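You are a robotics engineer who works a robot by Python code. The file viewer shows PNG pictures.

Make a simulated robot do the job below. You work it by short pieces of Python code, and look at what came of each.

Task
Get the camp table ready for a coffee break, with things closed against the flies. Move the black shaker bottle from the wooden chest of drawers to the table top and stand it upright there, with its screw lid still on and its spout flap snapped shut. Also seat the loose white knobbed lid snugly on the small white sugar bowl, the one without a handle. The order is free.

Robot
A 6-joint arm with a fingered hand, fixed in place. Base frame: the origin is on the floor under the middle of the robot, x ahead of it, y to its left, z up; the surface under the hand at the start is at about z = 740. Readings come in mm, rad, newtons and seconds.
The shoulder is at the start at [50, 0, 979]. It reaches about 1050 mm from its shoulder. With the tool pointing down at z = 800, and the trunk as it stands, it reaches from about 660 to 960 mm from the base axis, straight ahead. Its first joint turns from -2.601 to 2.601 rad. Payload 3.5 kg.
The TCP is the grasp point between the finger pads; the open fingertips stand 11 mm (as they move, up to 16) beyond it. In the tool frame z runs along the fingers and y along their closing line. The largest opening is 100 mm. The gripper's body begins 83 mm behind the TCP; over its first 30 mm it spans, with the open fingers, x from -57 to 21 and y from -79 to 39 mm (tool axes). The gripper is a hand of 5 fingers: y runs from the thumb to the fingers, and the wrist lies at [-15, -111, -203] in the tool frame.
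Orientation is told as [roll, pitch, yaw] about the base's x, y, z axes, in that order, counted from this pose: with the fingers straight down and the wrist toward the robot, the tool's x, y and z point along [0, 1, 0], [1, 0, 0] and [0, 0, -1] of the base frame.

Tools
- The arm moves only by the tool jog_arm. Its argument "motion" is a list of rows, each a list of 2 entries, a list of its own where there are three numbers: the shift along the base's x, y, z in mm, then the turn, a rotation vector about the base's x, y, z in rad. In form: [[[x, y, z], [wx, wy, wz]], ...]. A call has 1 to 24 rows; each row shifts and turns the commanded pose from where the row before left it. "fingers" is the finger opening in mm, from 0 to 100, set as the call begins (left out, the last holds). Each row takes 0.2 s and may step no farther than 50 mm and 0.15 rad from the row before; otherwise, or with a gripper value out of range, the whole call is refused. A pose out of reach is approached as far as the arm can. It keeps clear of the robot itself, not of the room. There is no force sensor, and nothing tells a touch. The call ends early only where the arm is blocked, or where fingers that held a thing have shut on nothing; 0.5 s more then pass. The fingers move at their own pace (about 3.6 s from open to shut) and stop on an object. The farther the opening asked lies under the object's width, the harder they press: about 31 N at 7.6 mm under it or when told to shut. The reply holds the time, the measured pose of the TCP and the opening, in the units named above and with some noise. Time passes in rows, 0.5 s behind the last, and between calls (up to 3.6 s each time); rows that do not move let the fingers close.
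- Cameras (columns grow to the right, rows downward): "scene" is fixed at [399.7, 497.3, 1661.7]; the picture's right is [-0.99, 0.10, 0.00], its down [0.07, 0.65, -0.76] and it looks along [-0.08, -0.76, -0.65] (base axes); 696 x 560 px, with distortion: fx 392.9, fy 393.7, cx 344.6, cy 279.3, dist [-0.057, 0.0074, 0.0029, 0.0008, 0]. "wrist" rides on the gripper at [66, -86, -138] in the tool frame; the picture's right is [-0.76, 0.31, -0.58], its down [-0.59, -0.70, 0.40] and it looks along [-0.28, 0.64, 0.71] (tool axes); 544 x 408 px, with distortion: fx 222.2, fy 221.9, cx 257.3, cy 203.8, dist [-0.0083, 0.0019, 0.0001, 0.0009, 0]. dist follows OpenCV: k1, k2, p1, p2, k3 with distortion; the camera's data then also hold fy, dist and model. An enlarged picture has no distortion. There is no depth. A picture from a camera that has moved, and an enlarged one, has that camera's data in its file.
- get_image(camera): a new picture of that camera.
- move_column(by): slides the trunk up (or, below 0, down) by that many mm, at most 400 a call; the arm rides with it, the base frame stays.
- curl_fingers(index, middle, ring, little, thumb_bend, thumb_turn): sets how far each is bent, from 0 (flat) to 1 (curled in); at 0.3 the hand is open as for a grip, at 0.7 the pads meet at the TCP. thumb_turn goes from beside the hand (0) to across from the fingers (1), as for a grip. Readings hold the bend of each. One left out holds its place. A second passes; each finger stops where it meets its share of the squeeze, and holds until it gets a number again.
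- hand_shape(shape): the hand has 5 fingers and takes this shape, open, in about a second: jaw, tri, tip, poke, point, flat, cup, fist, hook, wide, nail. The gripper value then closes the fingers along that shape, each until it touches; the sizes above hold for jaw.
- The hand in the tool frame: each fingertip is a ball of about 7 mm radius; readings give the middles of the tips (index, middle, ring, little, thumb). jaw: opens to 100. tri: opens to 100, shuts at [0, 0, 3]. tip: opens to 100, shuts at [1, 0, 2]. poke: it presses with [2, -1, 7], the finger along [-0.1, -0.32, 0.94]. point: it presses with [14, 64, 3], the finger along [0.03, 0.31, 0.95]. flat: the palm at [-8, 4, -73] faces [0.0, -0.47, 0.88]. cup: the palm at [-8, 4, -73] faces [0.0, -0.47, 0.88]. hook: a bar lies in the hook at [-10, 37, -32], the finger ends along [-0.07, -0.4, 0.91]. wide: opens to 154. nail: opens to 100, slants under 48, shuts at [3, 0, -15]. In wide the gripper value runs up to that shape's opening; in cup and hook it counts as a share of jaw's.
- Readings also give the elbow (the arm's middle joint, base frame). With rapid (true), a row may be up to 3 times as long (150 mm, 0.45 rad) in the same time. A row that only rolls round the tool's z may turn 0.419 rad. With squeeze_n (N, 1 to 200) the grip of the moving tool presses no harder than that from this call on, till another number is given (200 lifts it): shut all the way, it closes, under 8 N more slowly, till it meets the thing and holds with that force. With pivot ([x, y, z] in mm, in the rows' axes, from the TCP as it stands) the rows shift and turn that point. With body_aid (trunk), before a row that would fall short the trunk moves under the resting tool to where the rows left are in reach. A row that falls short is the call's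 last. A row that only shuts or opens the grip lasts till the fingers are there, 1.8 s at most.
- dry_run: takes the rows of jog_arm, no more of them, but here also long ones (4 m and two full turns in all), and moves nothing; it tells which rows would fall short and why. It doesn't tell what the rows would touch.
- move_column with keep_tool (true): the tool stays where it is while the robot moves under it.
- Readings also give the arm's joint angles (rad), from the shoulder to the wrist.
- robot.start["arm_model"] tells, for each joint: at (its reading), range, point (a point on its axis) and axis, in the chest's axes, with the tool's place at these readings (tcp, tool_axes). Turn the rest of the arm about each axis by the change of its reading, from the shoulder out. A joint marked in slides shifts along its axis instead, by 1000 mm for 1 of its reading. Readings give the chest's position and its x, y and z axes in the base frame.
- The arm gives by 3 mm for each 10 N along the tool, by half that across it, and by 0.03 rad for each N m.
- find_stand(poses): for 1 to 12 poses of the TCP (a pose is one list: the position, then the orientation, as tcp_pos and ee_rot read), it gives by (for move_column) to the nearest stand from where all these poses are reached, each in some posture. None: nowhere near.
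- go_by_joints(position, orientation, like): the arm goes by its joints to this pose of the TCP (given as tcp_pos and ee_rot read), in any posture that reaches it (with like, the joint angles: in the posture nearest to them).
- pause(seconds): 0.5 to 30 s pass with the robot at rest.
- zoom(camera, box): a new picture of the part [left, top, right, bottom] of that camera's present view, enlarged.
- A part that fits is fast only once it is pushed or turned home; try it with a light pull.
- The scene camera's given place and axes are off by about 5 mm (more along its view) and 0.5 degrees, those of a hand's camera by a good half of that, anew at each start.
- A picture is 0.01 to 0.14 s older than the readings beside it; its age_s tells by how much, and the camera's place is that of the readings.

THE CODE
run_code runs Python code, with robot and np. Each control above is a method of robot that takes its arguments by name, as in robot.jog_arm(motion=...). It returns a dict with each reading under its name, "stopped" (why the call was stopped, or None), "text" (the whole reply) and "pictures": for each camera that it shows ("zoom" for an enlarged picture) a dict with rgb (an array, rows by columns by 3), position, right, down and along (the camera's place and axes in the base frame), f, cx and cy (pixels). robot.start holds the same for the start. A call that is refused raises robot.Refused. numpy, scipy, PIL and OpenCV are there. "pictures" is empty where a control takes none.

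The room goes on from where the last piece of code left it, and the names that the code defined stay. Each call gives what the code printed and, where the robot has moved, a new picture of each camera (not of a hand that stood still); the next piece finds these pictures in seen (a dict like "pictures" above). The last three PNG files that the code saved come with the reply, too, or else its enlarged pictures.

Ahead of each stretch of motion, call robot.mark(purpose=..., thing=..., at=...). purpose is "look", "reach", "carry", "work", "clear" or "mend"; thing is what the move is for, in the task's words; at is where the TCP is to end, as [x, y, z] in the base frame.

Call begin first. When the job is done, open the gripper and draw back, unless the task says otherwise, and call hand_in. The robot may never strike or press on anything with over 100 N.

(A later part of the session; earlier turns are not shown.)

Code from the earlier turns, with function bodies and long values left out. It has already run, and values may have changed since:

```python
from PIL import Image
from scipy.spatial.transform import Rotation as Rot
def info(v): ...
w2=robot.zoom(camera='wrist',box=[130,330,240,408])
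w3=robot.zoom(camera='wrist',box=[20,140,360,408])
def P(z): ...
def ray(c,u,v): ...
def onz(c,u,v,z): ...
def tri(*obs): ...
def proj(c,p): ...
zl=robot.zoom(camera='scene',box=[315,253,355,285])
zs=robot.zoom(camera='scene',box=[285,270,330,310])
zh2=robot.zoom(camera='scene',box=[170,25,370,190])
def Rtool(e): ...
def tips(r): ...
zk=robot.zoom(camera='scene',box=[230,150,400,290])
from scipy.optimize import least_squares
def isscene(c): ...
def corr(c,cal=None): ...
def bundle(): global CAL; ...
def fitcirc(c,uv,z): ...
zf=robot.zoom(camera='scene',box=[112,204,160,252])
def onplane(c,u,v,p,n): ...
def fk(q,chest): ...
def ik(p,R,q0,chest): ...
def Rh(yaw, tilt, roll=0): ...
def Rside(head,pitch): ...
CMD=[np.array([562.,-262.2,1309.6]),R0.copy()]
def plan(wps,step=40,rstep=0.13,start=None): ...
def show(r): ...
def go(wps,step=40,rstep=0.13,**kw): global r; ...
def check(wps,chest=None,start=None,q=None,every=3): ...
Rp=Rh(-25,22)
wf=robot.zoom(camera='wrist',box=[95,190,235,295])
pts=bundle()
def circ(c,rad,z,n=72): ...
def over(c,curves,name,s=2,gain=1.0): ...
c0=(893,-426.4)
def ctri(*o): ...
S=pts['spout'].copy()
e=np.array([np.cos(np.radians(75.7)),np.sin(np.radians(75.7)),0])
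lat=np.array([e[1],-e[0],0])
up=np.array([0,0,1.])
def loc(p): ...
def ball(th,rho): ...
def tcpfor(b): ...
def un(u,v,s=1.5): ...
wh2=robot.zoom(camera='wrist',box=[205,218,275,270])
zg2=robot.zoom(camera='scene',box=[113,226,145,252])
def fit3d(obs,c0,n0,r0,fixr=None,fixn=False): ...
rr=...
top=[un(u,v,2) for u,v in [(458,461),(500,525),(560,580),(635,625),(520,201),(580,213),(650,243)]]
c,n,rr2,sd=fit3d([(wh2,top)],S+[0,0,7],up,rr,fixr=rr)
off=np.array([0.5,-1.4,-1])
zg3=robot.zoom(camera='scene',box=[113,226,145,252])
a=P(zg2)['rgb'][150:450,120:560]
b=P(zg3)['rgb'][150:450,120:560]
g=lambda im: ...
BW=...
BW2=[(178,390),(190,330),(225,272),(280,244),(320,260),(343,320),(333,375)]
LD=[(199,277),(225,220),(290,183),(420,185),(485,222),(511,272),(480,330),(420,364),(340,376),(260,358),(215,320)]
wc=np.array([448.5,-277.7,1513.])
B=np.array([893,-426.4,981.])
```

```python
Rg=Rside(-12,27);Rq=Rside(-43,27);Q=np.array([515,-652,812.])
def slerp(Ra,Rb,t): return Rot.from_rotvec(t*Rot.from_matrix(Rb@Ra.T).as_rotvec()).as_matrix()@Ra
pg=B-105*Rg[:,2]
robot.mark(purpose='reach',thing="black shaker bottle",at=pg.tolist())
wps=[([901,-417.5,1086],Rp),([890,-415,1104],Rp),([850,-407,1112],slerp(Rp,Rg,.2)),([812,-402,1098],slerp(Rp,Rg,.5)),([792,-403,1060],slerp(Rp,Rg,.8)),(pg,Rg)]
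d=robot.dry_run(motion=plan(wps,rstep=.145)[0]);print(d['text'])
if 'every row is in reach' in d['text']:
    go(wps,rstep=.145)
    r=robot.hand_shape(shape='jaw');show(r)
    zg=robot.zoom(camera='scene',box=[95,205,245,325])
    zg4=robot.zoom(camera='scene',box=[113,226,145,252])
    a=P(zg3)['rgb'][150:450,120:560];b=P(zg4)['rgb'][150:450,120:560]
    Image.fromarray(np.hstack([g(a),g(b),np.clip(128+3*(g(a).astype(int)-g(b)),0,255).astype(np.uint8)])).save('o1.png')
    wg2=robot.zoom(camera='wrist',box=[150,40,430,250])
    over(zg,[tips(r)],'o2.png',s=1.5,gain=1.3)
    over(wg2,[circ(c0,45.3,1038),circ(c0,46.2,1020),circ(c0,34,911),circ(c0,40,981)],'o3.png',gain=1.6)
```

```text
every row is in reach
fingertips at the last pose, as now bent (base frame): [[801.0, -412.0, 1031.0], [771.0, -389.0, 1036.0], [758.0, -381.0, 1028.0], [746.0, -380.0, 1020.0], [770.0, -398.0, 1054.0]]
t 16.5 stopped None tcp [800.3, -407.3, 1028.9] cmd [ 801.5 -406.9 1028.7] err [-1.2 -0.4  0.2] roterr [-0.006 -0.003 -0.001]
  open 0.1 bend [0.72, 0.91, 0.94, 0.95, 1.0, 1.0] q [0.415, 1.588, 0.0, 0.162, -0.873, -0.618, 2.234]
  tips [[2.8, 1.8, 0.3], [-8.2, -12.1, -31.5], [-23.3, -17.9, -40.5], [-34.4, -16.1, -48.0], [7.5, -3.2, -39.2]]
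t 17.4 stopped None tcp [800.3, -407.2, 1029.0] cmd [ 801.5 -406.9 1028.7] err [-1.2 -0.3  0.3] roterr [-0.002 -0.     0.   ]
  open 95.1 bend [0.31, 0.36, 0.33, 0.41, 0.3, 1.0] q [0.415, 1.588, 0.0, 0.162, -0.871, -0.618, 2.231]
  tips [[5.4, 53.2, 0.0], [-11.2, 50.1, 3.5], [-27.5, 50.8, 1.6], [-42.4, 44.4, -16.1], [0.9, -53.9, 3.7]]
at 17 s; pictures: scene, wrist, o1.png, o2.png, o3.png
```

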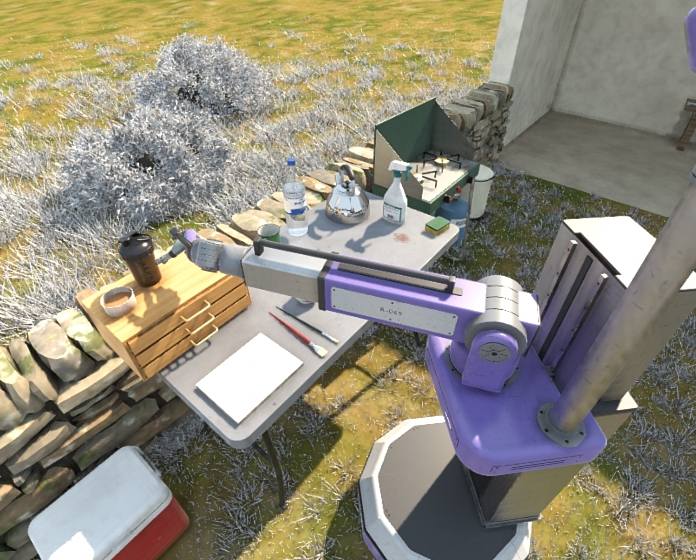

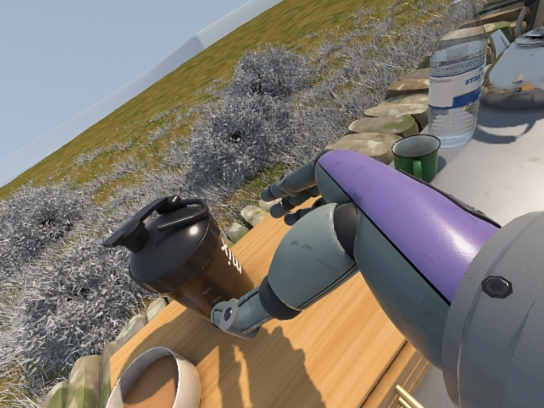

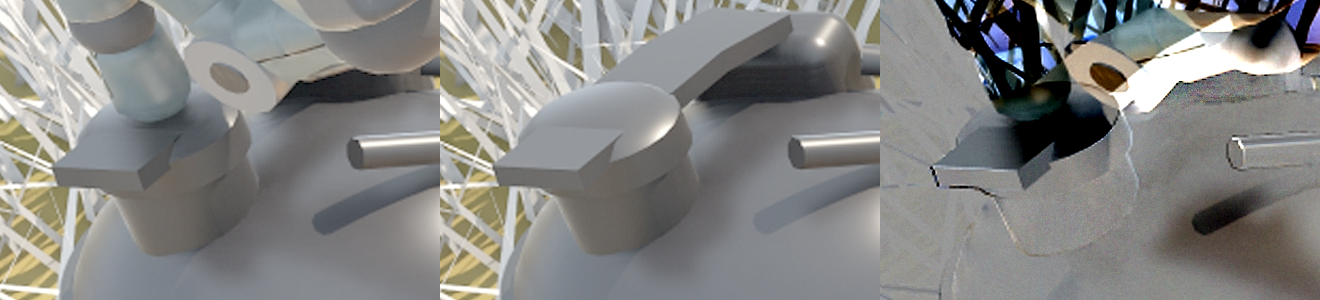

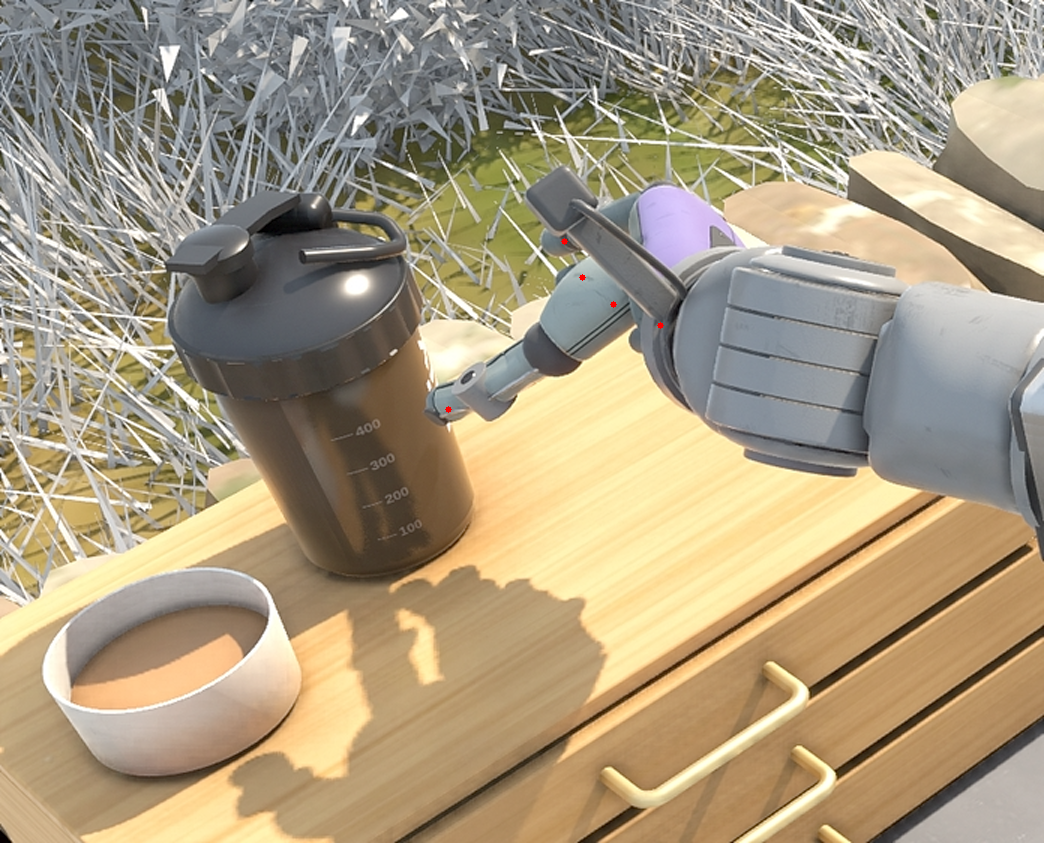

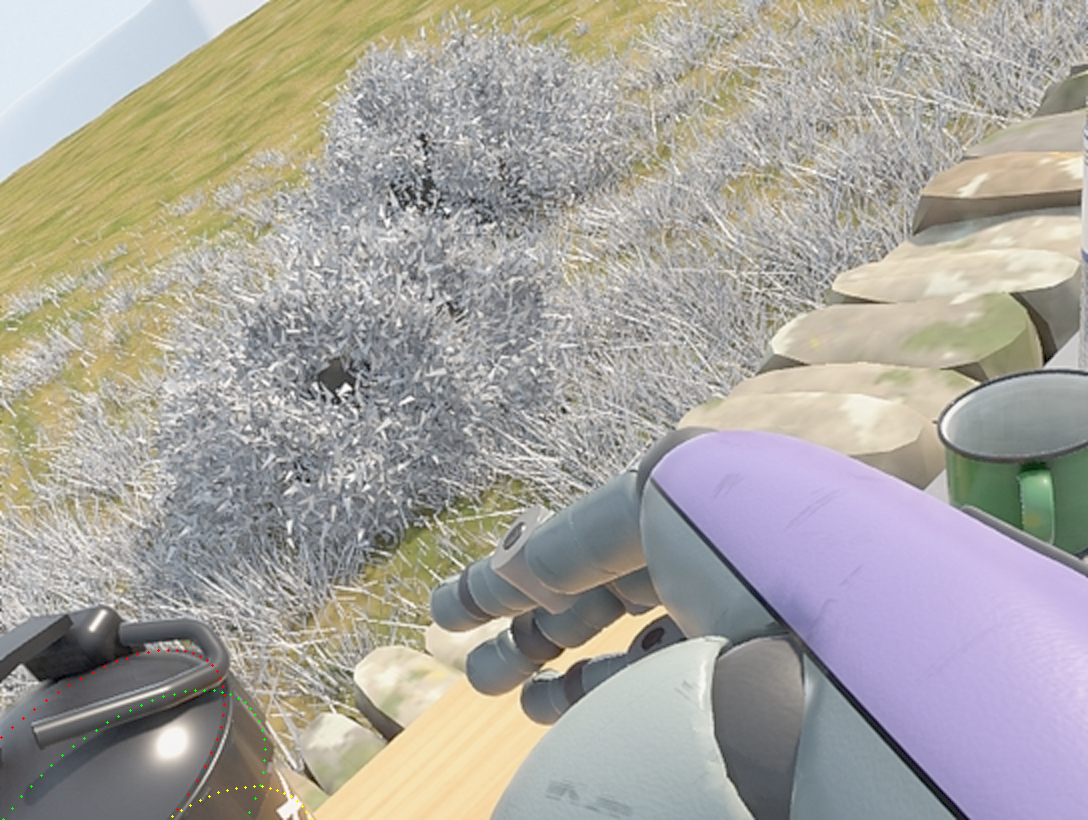

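```python
ws=robot.zoom(camera='wrist',box=[90,180,230,285]);over(ws,[circ(c0,45.3,1038)],'o1.png',gain=1.8)
print('handle',ctri((zk,150,362),(wg2,*un(1034,472,2))),ctri((zk,144,385),(wg2,*un(1038,505,2))))
robot.mark(purpose='reach',thing="black shaker bottle",at=B.tolist())
Bc=B+[1,0.3,0]
go([(Bc-50*Rg[:,2],Rg,28),(Bc,Rg,17)],fingers=100)
zg=robot.zoom(camera='scene',box=[95,215,205,305]);over(zg,[tips(r),circ(c0,45.3,1038)],'o2.png',s=1.5,gain=1.3)
```

```text
handle (array([ 578.4, -737. ,  815.4]), [1.8, 1.8]) (array([ 583.8, -715.7,  807.3]), [4.1, 4.1])
t 19.0 stopped None tcp [894.2, -424.9, 980.7] cmd [ 894.  -426.1  981. ] err [ 0.2  1.2 -0.3] roterr [0.005 0.    0.002]
  open 99.7 bend [0.3, 0.3, 0.3, 0.3, 0.28, 0.98] q [0.387, 1.522, 0.0, 0.257, -0.958, -0.602, 2.347]
  tips [[5.5, 55.0, 0.1], [-11.0, 56.9, 4.2], [-27.6, 58.3, -1.1], [-43.3, 53.9, -20.6], [-0.1, -58.1, 2.8]]
at 19 s; pictures: scene, wrist, o1.png, o2.png
```

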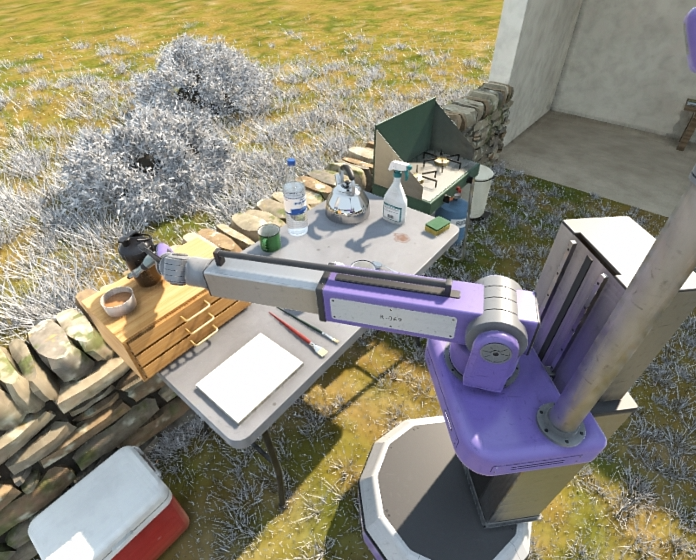

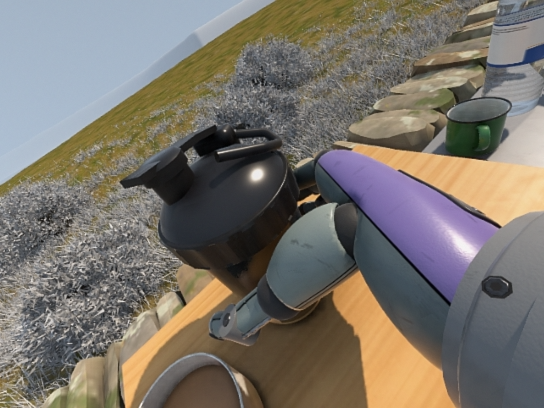

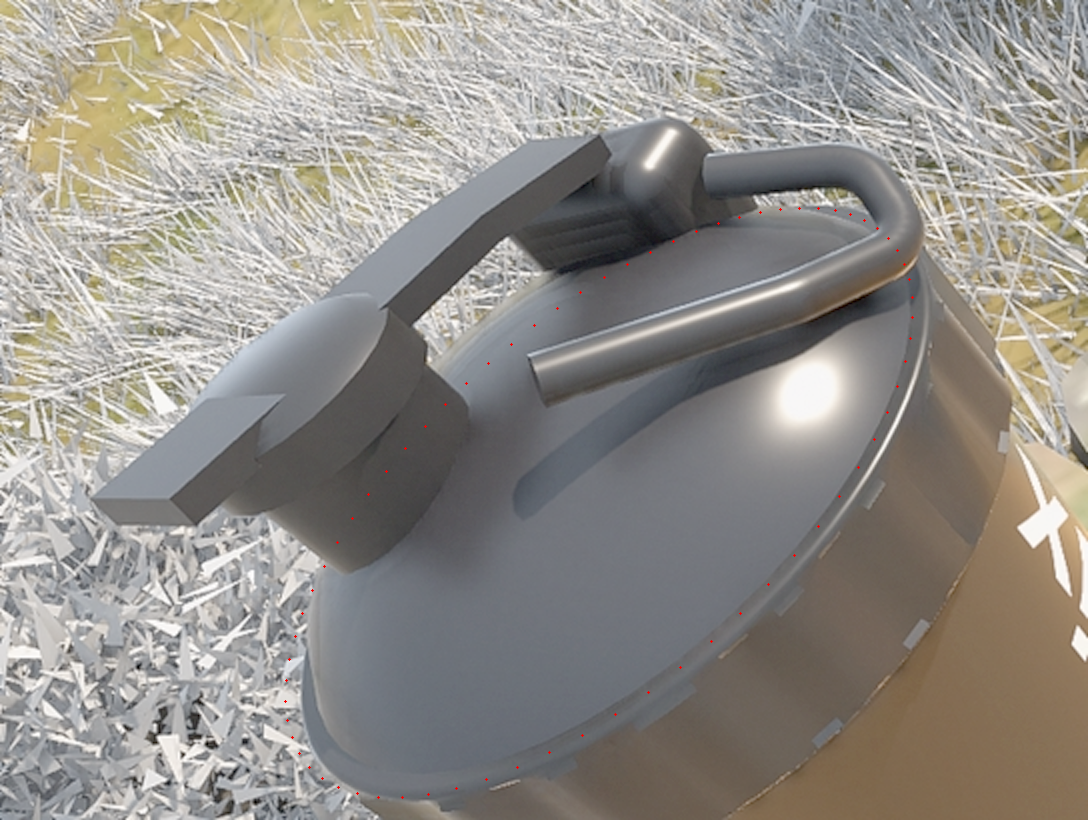

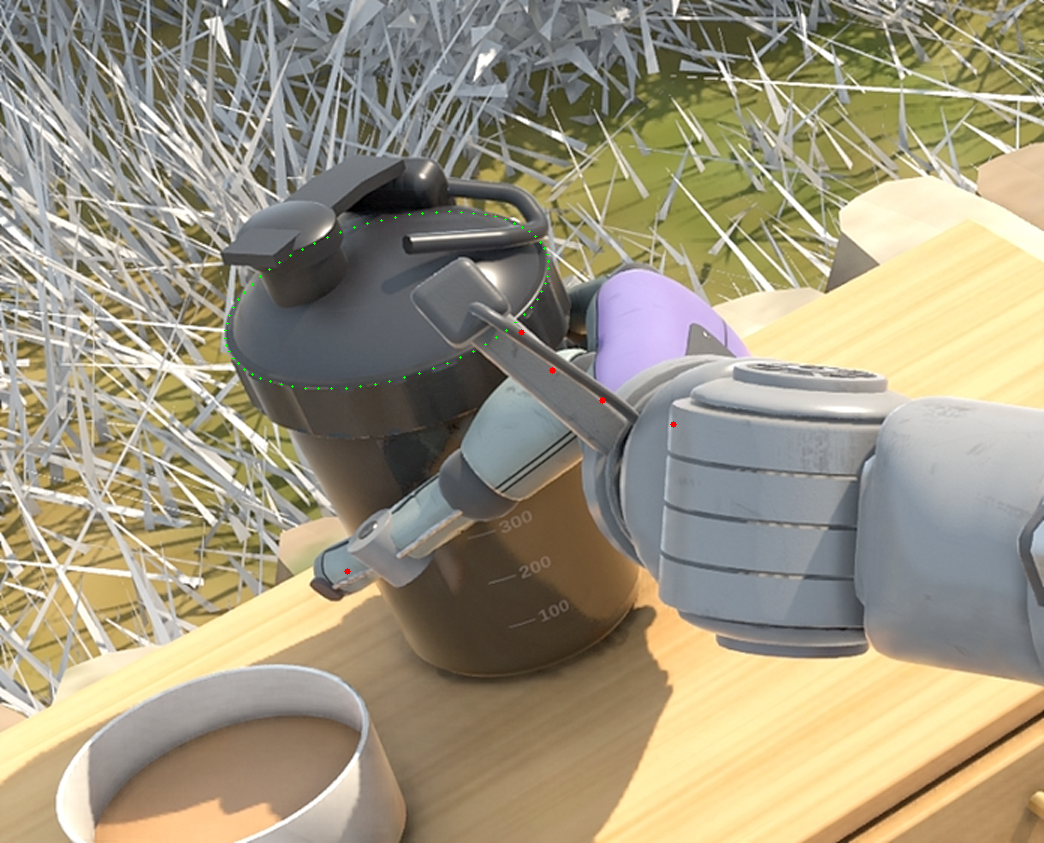

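```python
wb0=robot.zoom(camera='wrist',box=[100,110,340,290]);zg0=zg
Z=[[0,0,0],[0,0,0]]
robot.mark(purpose='reach',thing="black shaker bottle",at=Bc.tolist())
r=robot.jog_arm(motion=[Z],fingers=0,squeeze_n=26);show(r)
zg=robot.zoom(camera='scene',box=[95,215,205,305]);over(zg,[tips(r),circ(c0,45.3,1038),circ(c0,34,913)],'o2.png',s=1.5,gain=1.3)
```

```text
t 21.2 stopped None tcp [893.8, -425.4, 981.0] cmd [ 894.  -426.1  981. ] err [-0.2  0.7  0. ] roterr [0.005 0.    0.002]
  open 71.8 bend [0.37, 0.41, 0.42, 0.42, 0.43, 0.99] q [0.387, 1.524, 0.0, 0.257, -0.956, -0.602, 2.347]
  tips [[5.7, 47.7, 2.3], [-11.0, 42.8, 3.9], [-26.7, 41.5, 0.7], [-43.3, 42.7, -16.4], [-0.2, -40.9, 4.0]]
at 21 s; pictures: scene, wrist, o2.png
```

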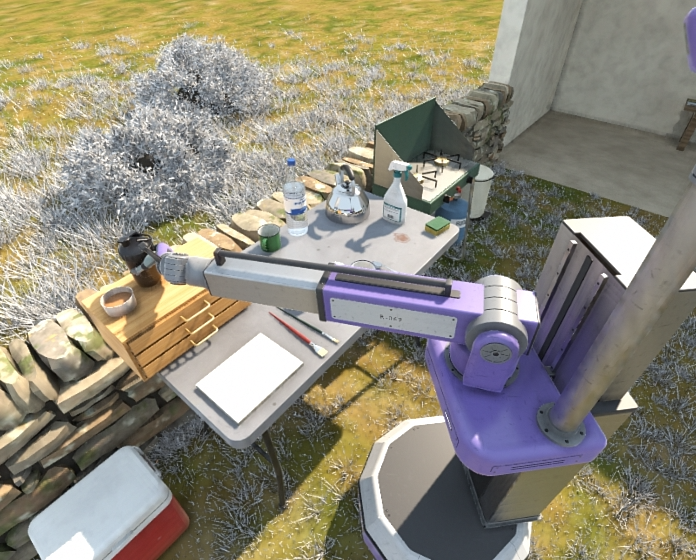

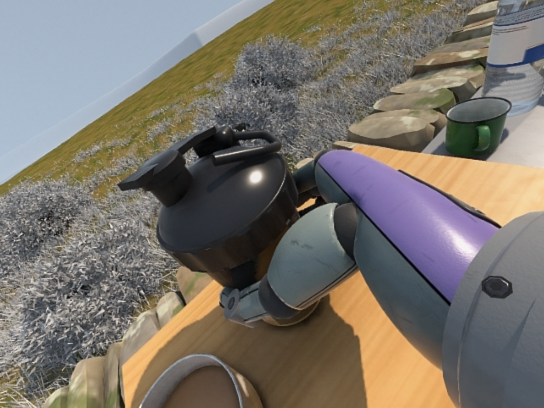

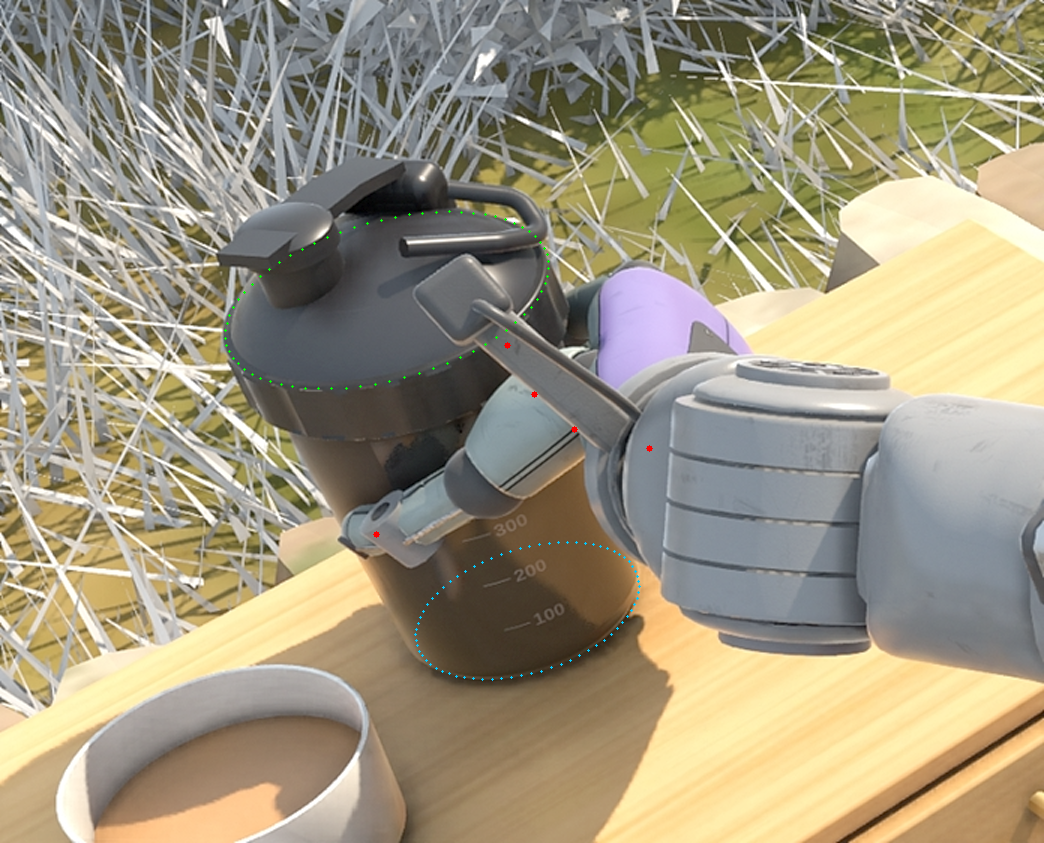

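```python
wb1=robot.zoom(camera='wrist',box=[100,110,380,340])
robot.mark(purpose='carry',thing="black shaker bottle",at=Q.tolist())
go([(Bc+[0,0,8],Rg),(Bc+[-2,-2,24],Rg),(Bc+[-12,-8,46],Rg)])
wb2=robot.zoom(camera='wrist',box=[100,110,380,340])
def cmp(a,b,name):
    a=P(a)['rgb'];b=P(b)['rgb']
    Image.fromarray(np.hstack([g(b),np.clip(128+2*(g(a).astype(int)-g(b)),0,255).astype(np.uint8)])).save(name)
cmp(wb1,wb2,'o1.png')
dd=np.array(r['tcp_pos'])-Bc
zg=robot.zoom(camera='scene',box=[90,200,200,295]);over(zg,[tips(r),circ(c0,45.3,1038)+dd,circ(c0,34,913)+dd],'o2.png',s=1.5,gain=1.3)
```

```text
t 22.3 stopped None tcp [882.1, -435.2, 1028.7] cmd [ 882.  -434.1 1027. ] err [ 0.1 -1.1  1.7] roterr [0.005 0.    0.002]
  open 71.1 bend [0.37, 0.41, 0.42, 0.42, 0.44, 1.0] q [0.405, 1.587, 0.0, 0.25, -0.867, -0.628, 2.239]
  tips [[6.2, 47.7, 1.8], [-11.0, 42.8, 3.9], [-27.1, 41.6, -0.3], [-43.0, 42.8, -15.6], [-0.9, -40.1, 3.9]]
at 22 s; pictures: scene, wrist, o1.png, o2.png
```

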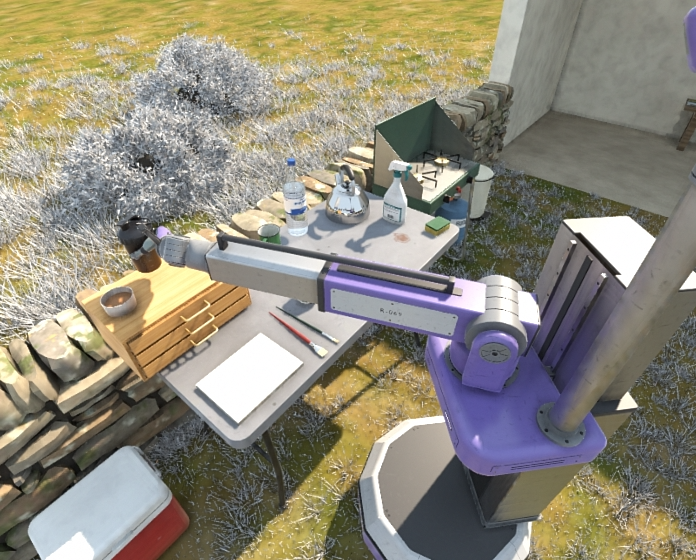

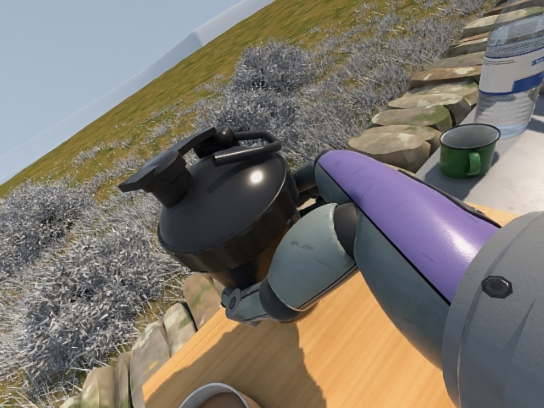

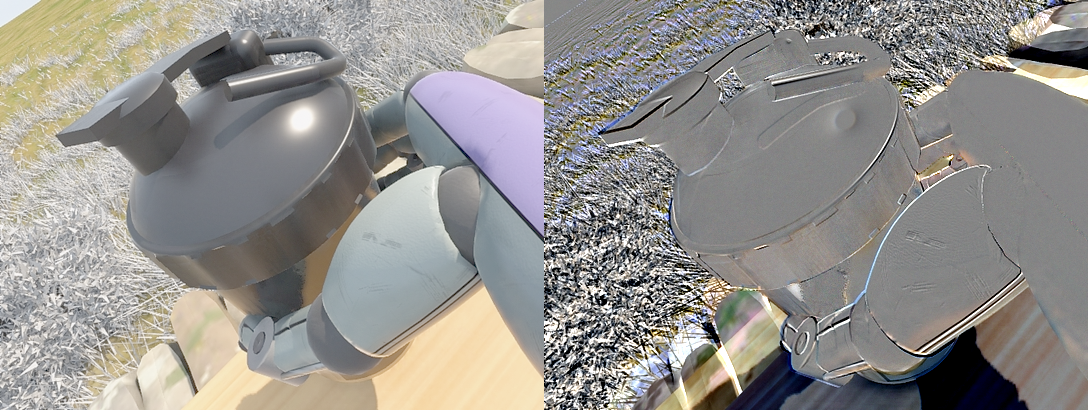

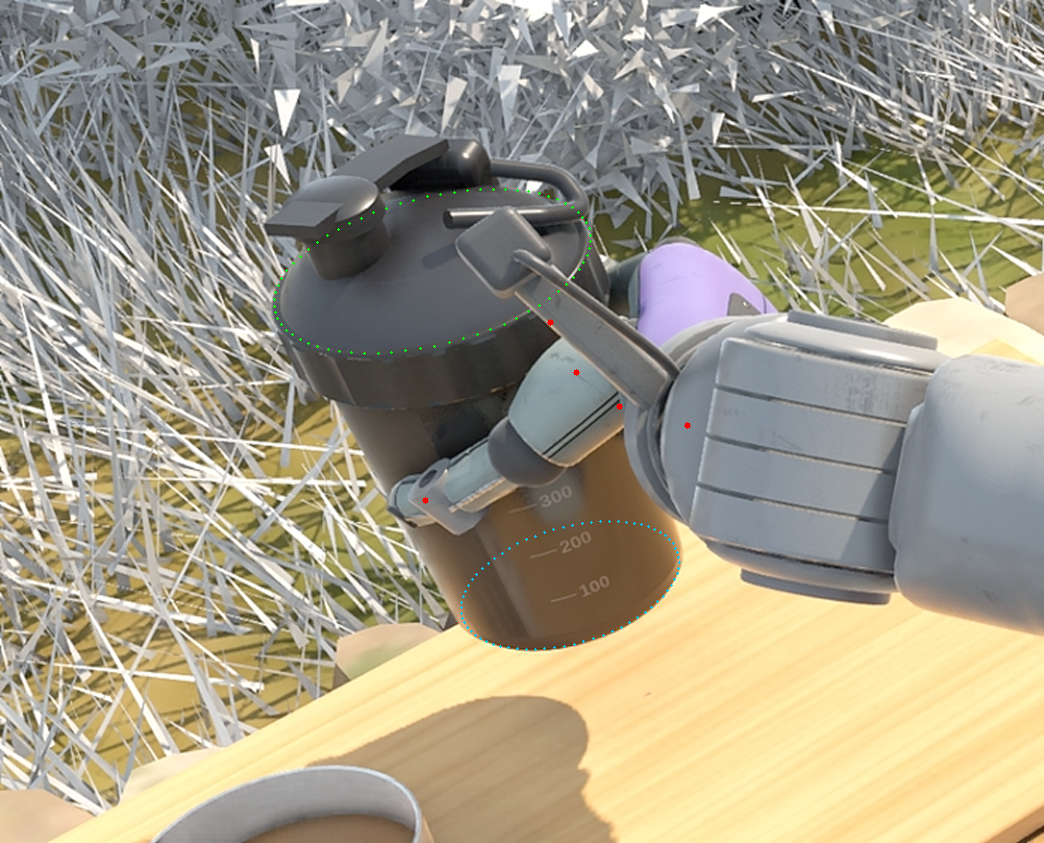

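```python
robot.mark(purpose='carry',thing="black shaker bottle",at=Q.tolist())
wps=[([862,-446,1030],slerp(Rg,Rq,.05)),([660,-568,1027],slerp(Rg,Rq,.6)),([595,-606,1012],slerp(Rg,Rq,.8)),([548,-633,975],slerp(Rg,Rq,.95)),([522,-648,915],Rq),([516,-651.5,858],Rq,30),(Q+[0,0,20],Rq)]
d=robot.dry_run(motion=plan(wps)[0]);print(d['text'])
if 'every row is in reach' in d['text']:
    go(wps)
    wb3=robot.zoom(camera='wrist',box=[100,110,380,340]);cmp(wb1,wb3,'o1.png')
    zg=robot.zoom(camera='scene',box=[235,205,365,315]);over(zg,[tips(r),circ(Q,34,743)],'o2.png',s=1.5)
```

```text
every row is in reach
fingertips at the last pose, as now bent (base frame): [[484.0, -690.0, 837.0], [483.0, -683.0, 821.0], [476.0, -675.0, 809.0], [460.0, -661.0, 801.0], [543.0, -625.0, 831.0]]
t 25.9 stopped None tcp [513.4, -651.4, 830.9] cmd [ 515. -652.  832.] err [-1.6  0.6 -1.1] roterr [ 0.003 -0.001  0.002]
  open 64.6 bend [0.38, 0.41, 0.42, 0.42, 0.45, 0.99] q [0.834, 1.269, 0.0, 0.145, -1.349, -0.583, 2.833]
  tips [[6.2, 47.7, 1.8], [-12.4, 43.2, 4.9], [-27.1, 41.6, -0.3], [-43.0, 42.8, -15.6], [-0.9, -40.1, 3.9]]
at 26 s; pictures: scene, wrist, o1.png, o2.png
```

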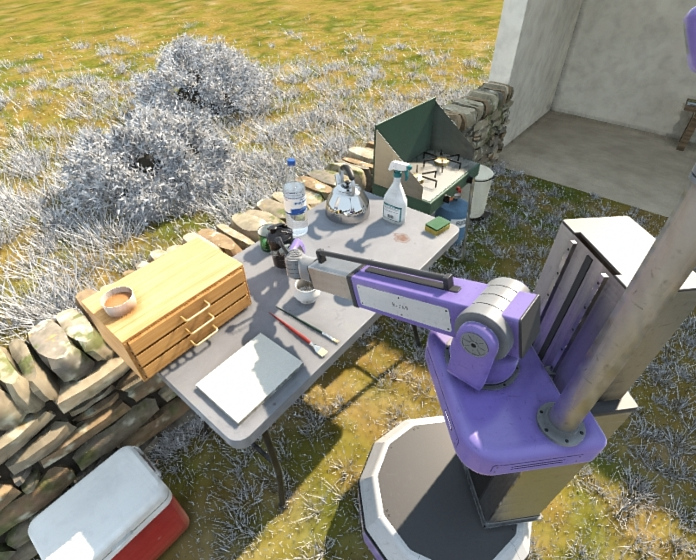

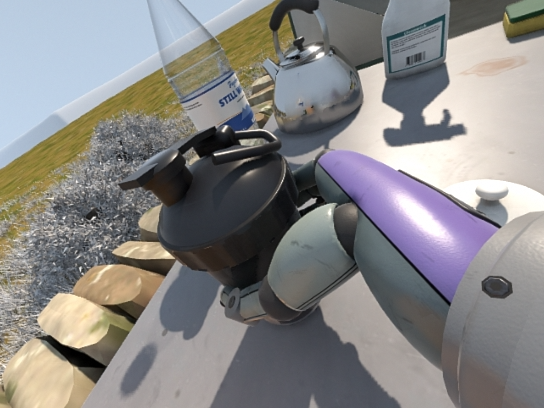

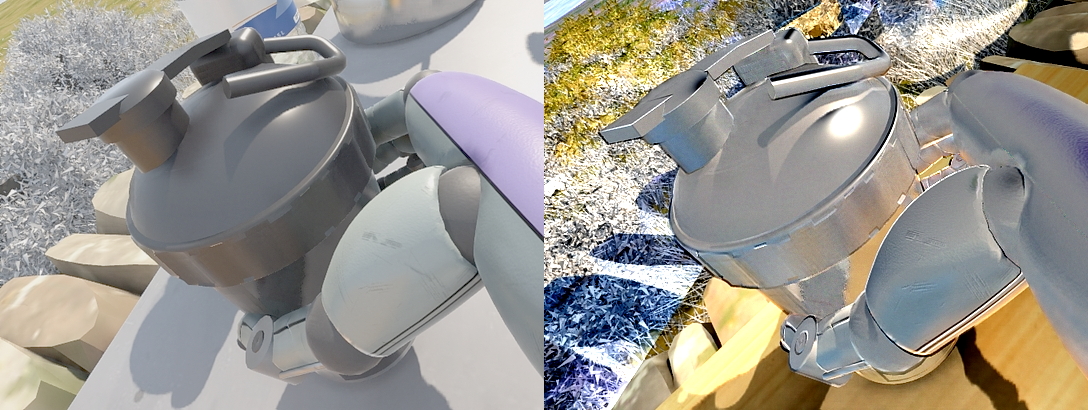

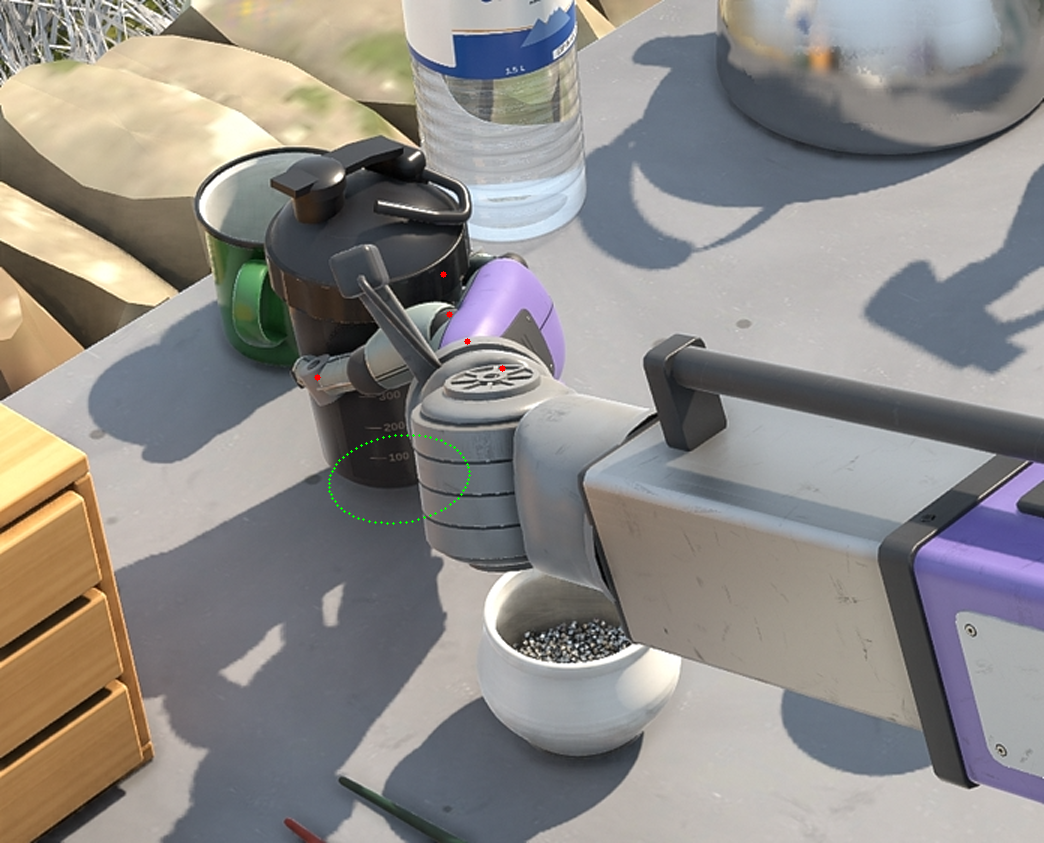

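```python
wl1=robot.zoom(camera='wrist',box=[435,155,544,237])
robot.mark(purpose='carry',thing="black shaker bottle",at=Q.tolist())
go([(Q+[0,0,8],Rq,12),(Q+[0,0,-1],Rq,4.5)])
wb4=robot.zoom(camera='wrist',box=[100,110,380,340]);cmp(wb3,wb4,'o1.png')
zg=robot.zoom(camera='scene',box=[250,220,330,285]);over(zg,[circ(Q,34,743)],'o2.png',s=1.5,gain=1.3)
over(wl1,[],'o3.png',s=2,gain=.6)
```

```text
t 26.9 stopped None tcp [513.0, -653.1, 809.5] cmd [ 515. -652.  811.] err [-2.  -1.1 -1.5] roterr [0.004 0.004 0.003]
  open 64.6 bend [0.38, 0.41, 0.42, 0.42, 0.45, 0.99] q [0.836, 1.239, 0.0, 0.152, -1.389, -0.576, 2.88]
  tips [[6.2, 47.7, 1.8], [-12.4, 43.2, 4.9], [-27.1, 41.6, -0.3], [-43.0, 42.8, -15.6], [-0.9, -40.1, 3.9]]
at 27 s; pictures: scene, wrist, o1.png, o2.png, o3.png
```

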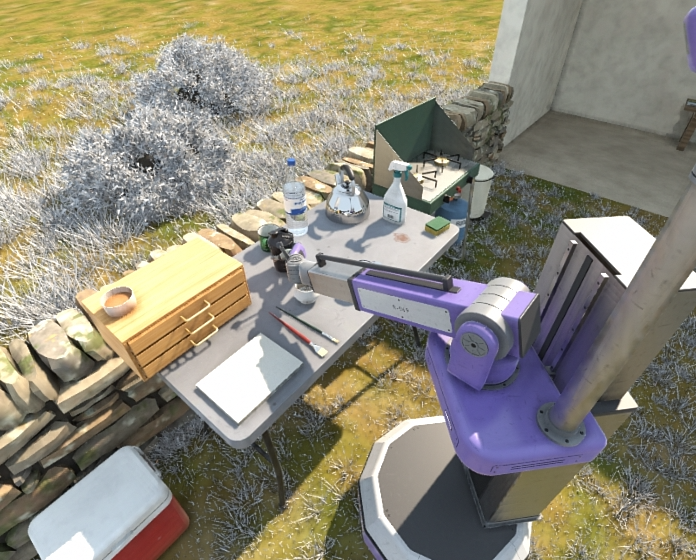

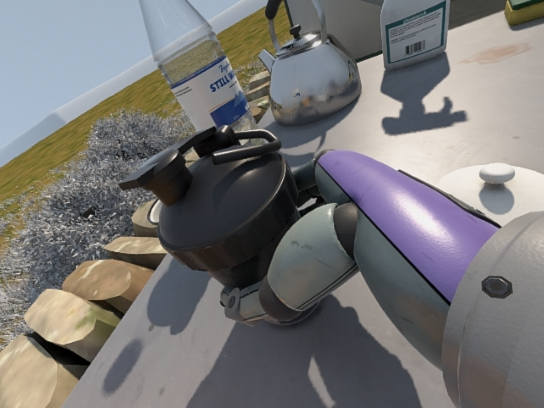

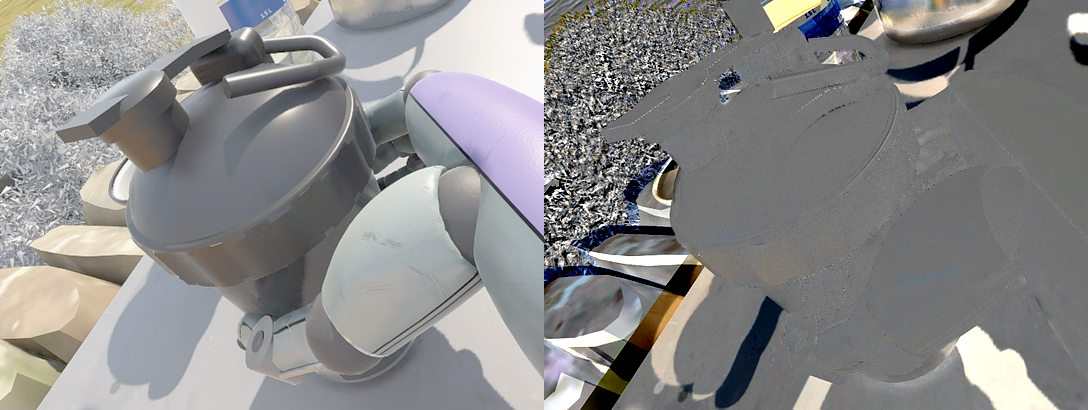

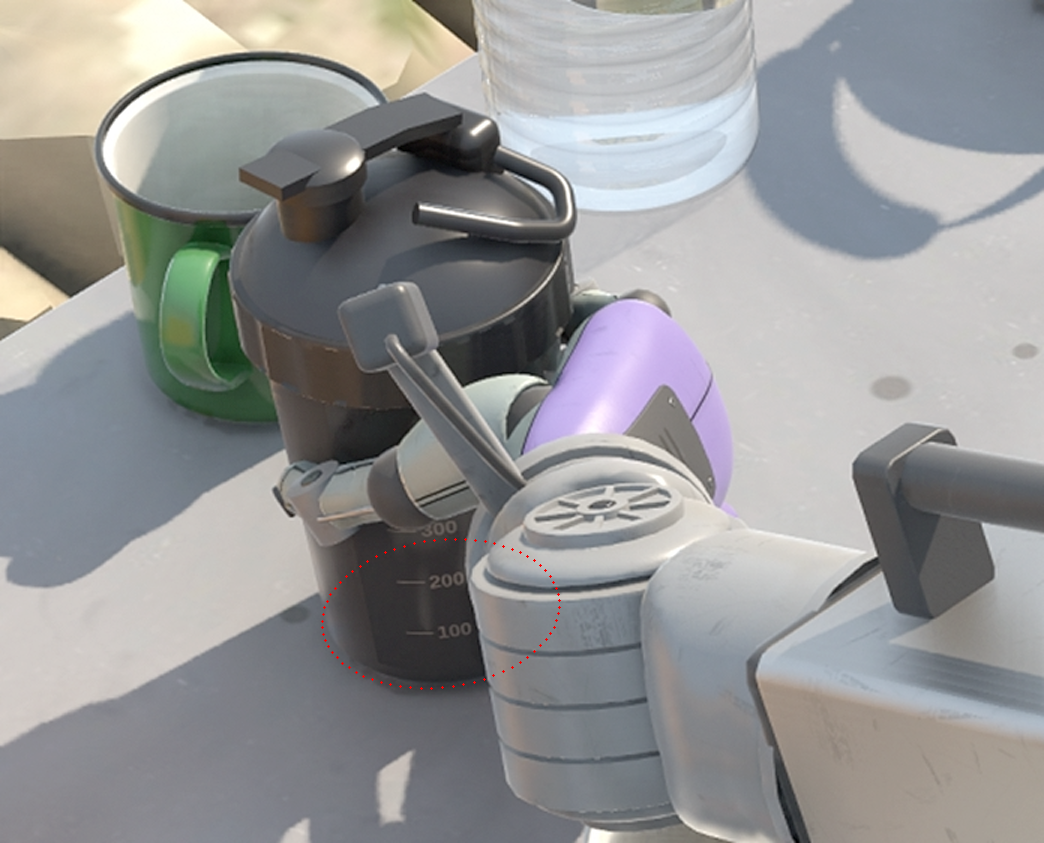

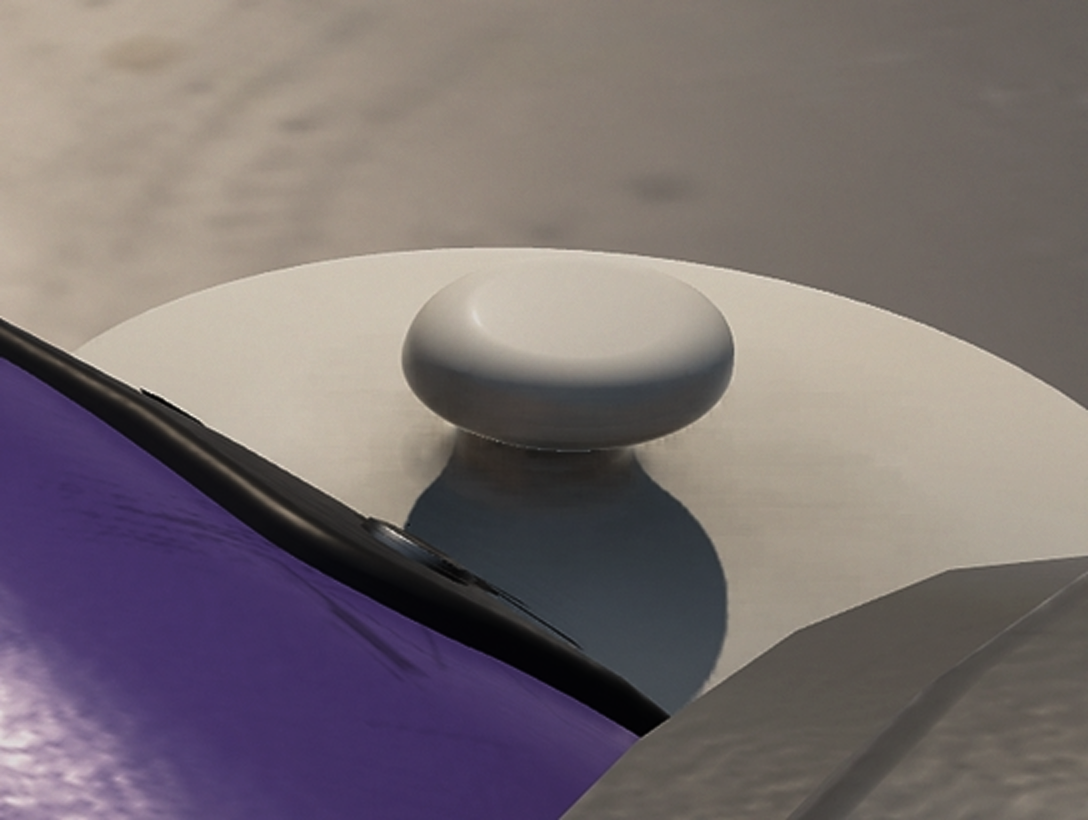

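```python
go([(Q+[0,0,-4],Rq,3)])
wb5=robot.zoom(camera='wrist',box=[100,110,380,340]);cmp(wb4,wb5,'o1.png')
zg5=robot.zoom(camera='scene',box=[250,220,330,285]);cmp(zg,zg5,'o2.png')
print('knob',ctri((zl,352.5,205),(wl1,*un(568,355,2))))
wl2=robot.zoom(camera='wrist',box=[435,135,544,217])
```

```text
t 27.9 stopped None tcp [512.1, -651.6, 809.6] cmd [ 515. -652.  808.] err [-2.9  0.4  1.6] roterr [0.002 0.003 0.001]
  open 71.2 bend [0.36, 0.41, 0.42, 0.42, 0.46, 0.99] q [0.836, 1.236, 0.0, 0.152, -1.396, -0.576, 2.889]
  tips [[6.3, 49.1, 1.3], [-11.0, 44.4, 4.2], [-26.5, 42.9, 0.4], [-43.0, 42.8, -15.6], [0.8, -39.8, 3.2]]
knob (array([ 323.9, -610.7,  774.6]), [0.4, 0.4])
at 28 s; pictures: scene, wrist, o1.png, o2.png
```

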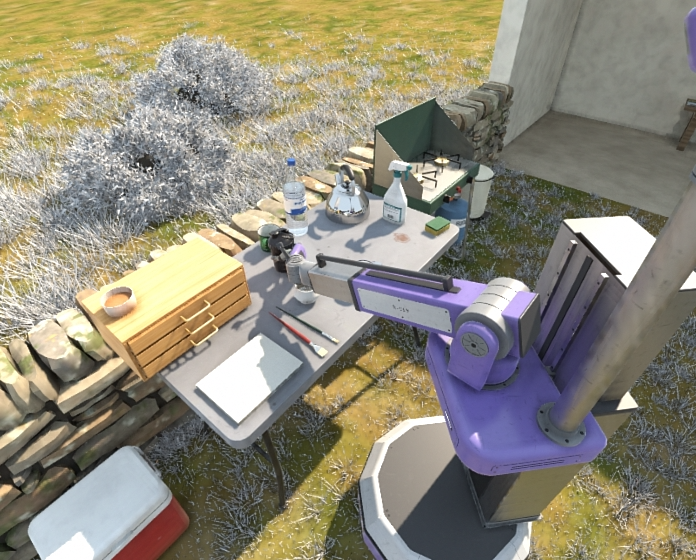

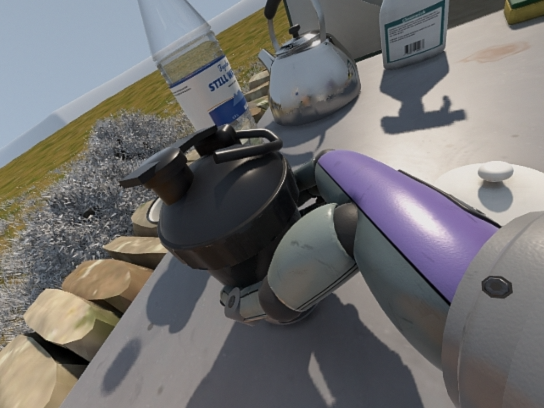

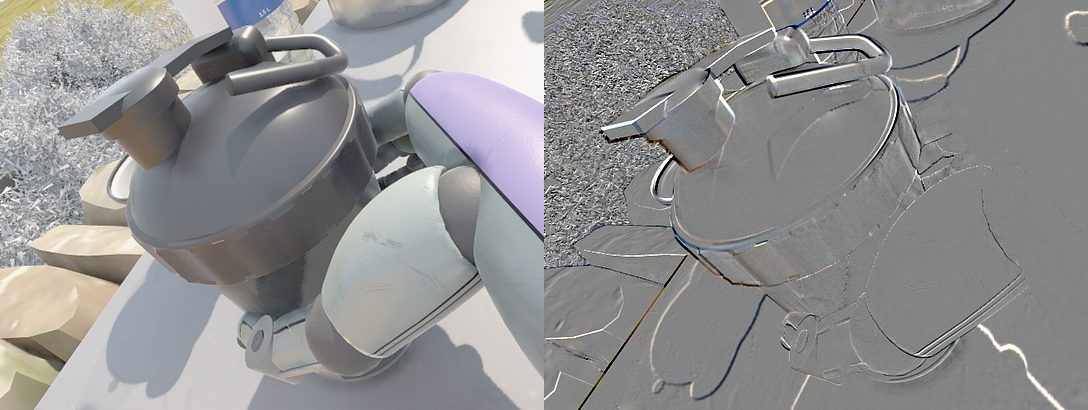

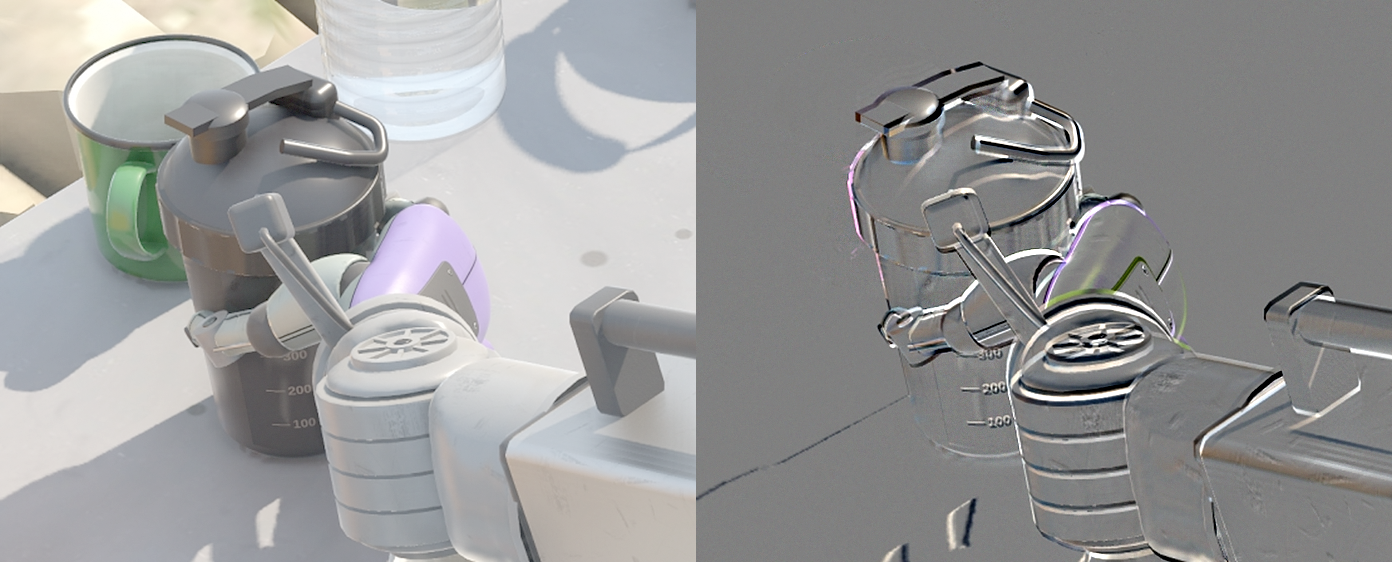

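```python
back=Q+[-1,0,-3]-88*Rq[:,2]
robot.mark(purpose='clear',thing="black shaker bottle",at=back.tolist())
r=robot.jog_arm(motion=[Z],fingers=100);show(r)
if r['opening']>94:
    go([(Q+[-1,0,-3]-30*Rq[:,2],Rq,15),(back,Rq,30)])
zg=robot.zoom(camera='scene',box=[250,220,330,285]);over(zg,[circ(Q,34,743)],'o2.png',s=1.5,gain=1.3)
```

```text
t 29.3 stopped None tcp [514.0, -651.0, 808.3] cmd [ 515. -652.  808.] err [-1.   1.   0.3] roterr [0.004 0.004 0.003]
  open 99.5 bend [0.31, 0.3, 0.31, 0.31, 0.26, 0.98] q [0.834, 1.236, 0.0, 0.152, -1.395, -0.578, 2.887]
  tips [[6.4, 56.5, -0.5], [-11.7, 57.5, 3.7], [-28.3, 54.6, 1.2], [-42.4, 53.0, -20.3], [-0.3, -58.3, 2.8]]
t 30.9 stopped None tcp [454.0, -599.4, 851.0] cmd [ 456.7 -598.5  849. ] err [-2.7 -0.9  2. ] roterr [0.004 0.004 0.003]
  open 98.7 bend [0.31, 0.3, 0.3, 0.31, 0.31, 0.98] q [0.852, 1.258, 0.0, 0.065, -1.358, -0.565, 2.836]
  tips [[6.4, 56.5, -0.5], [-11.7, 57.5, 3.7], [-28.0, 57.7, 0.3], [-42.4, 53.0, -20.3], [-0.2, -58.2, 3.6]]
at 31 s; pictures: scene, wrist, o2.png
```

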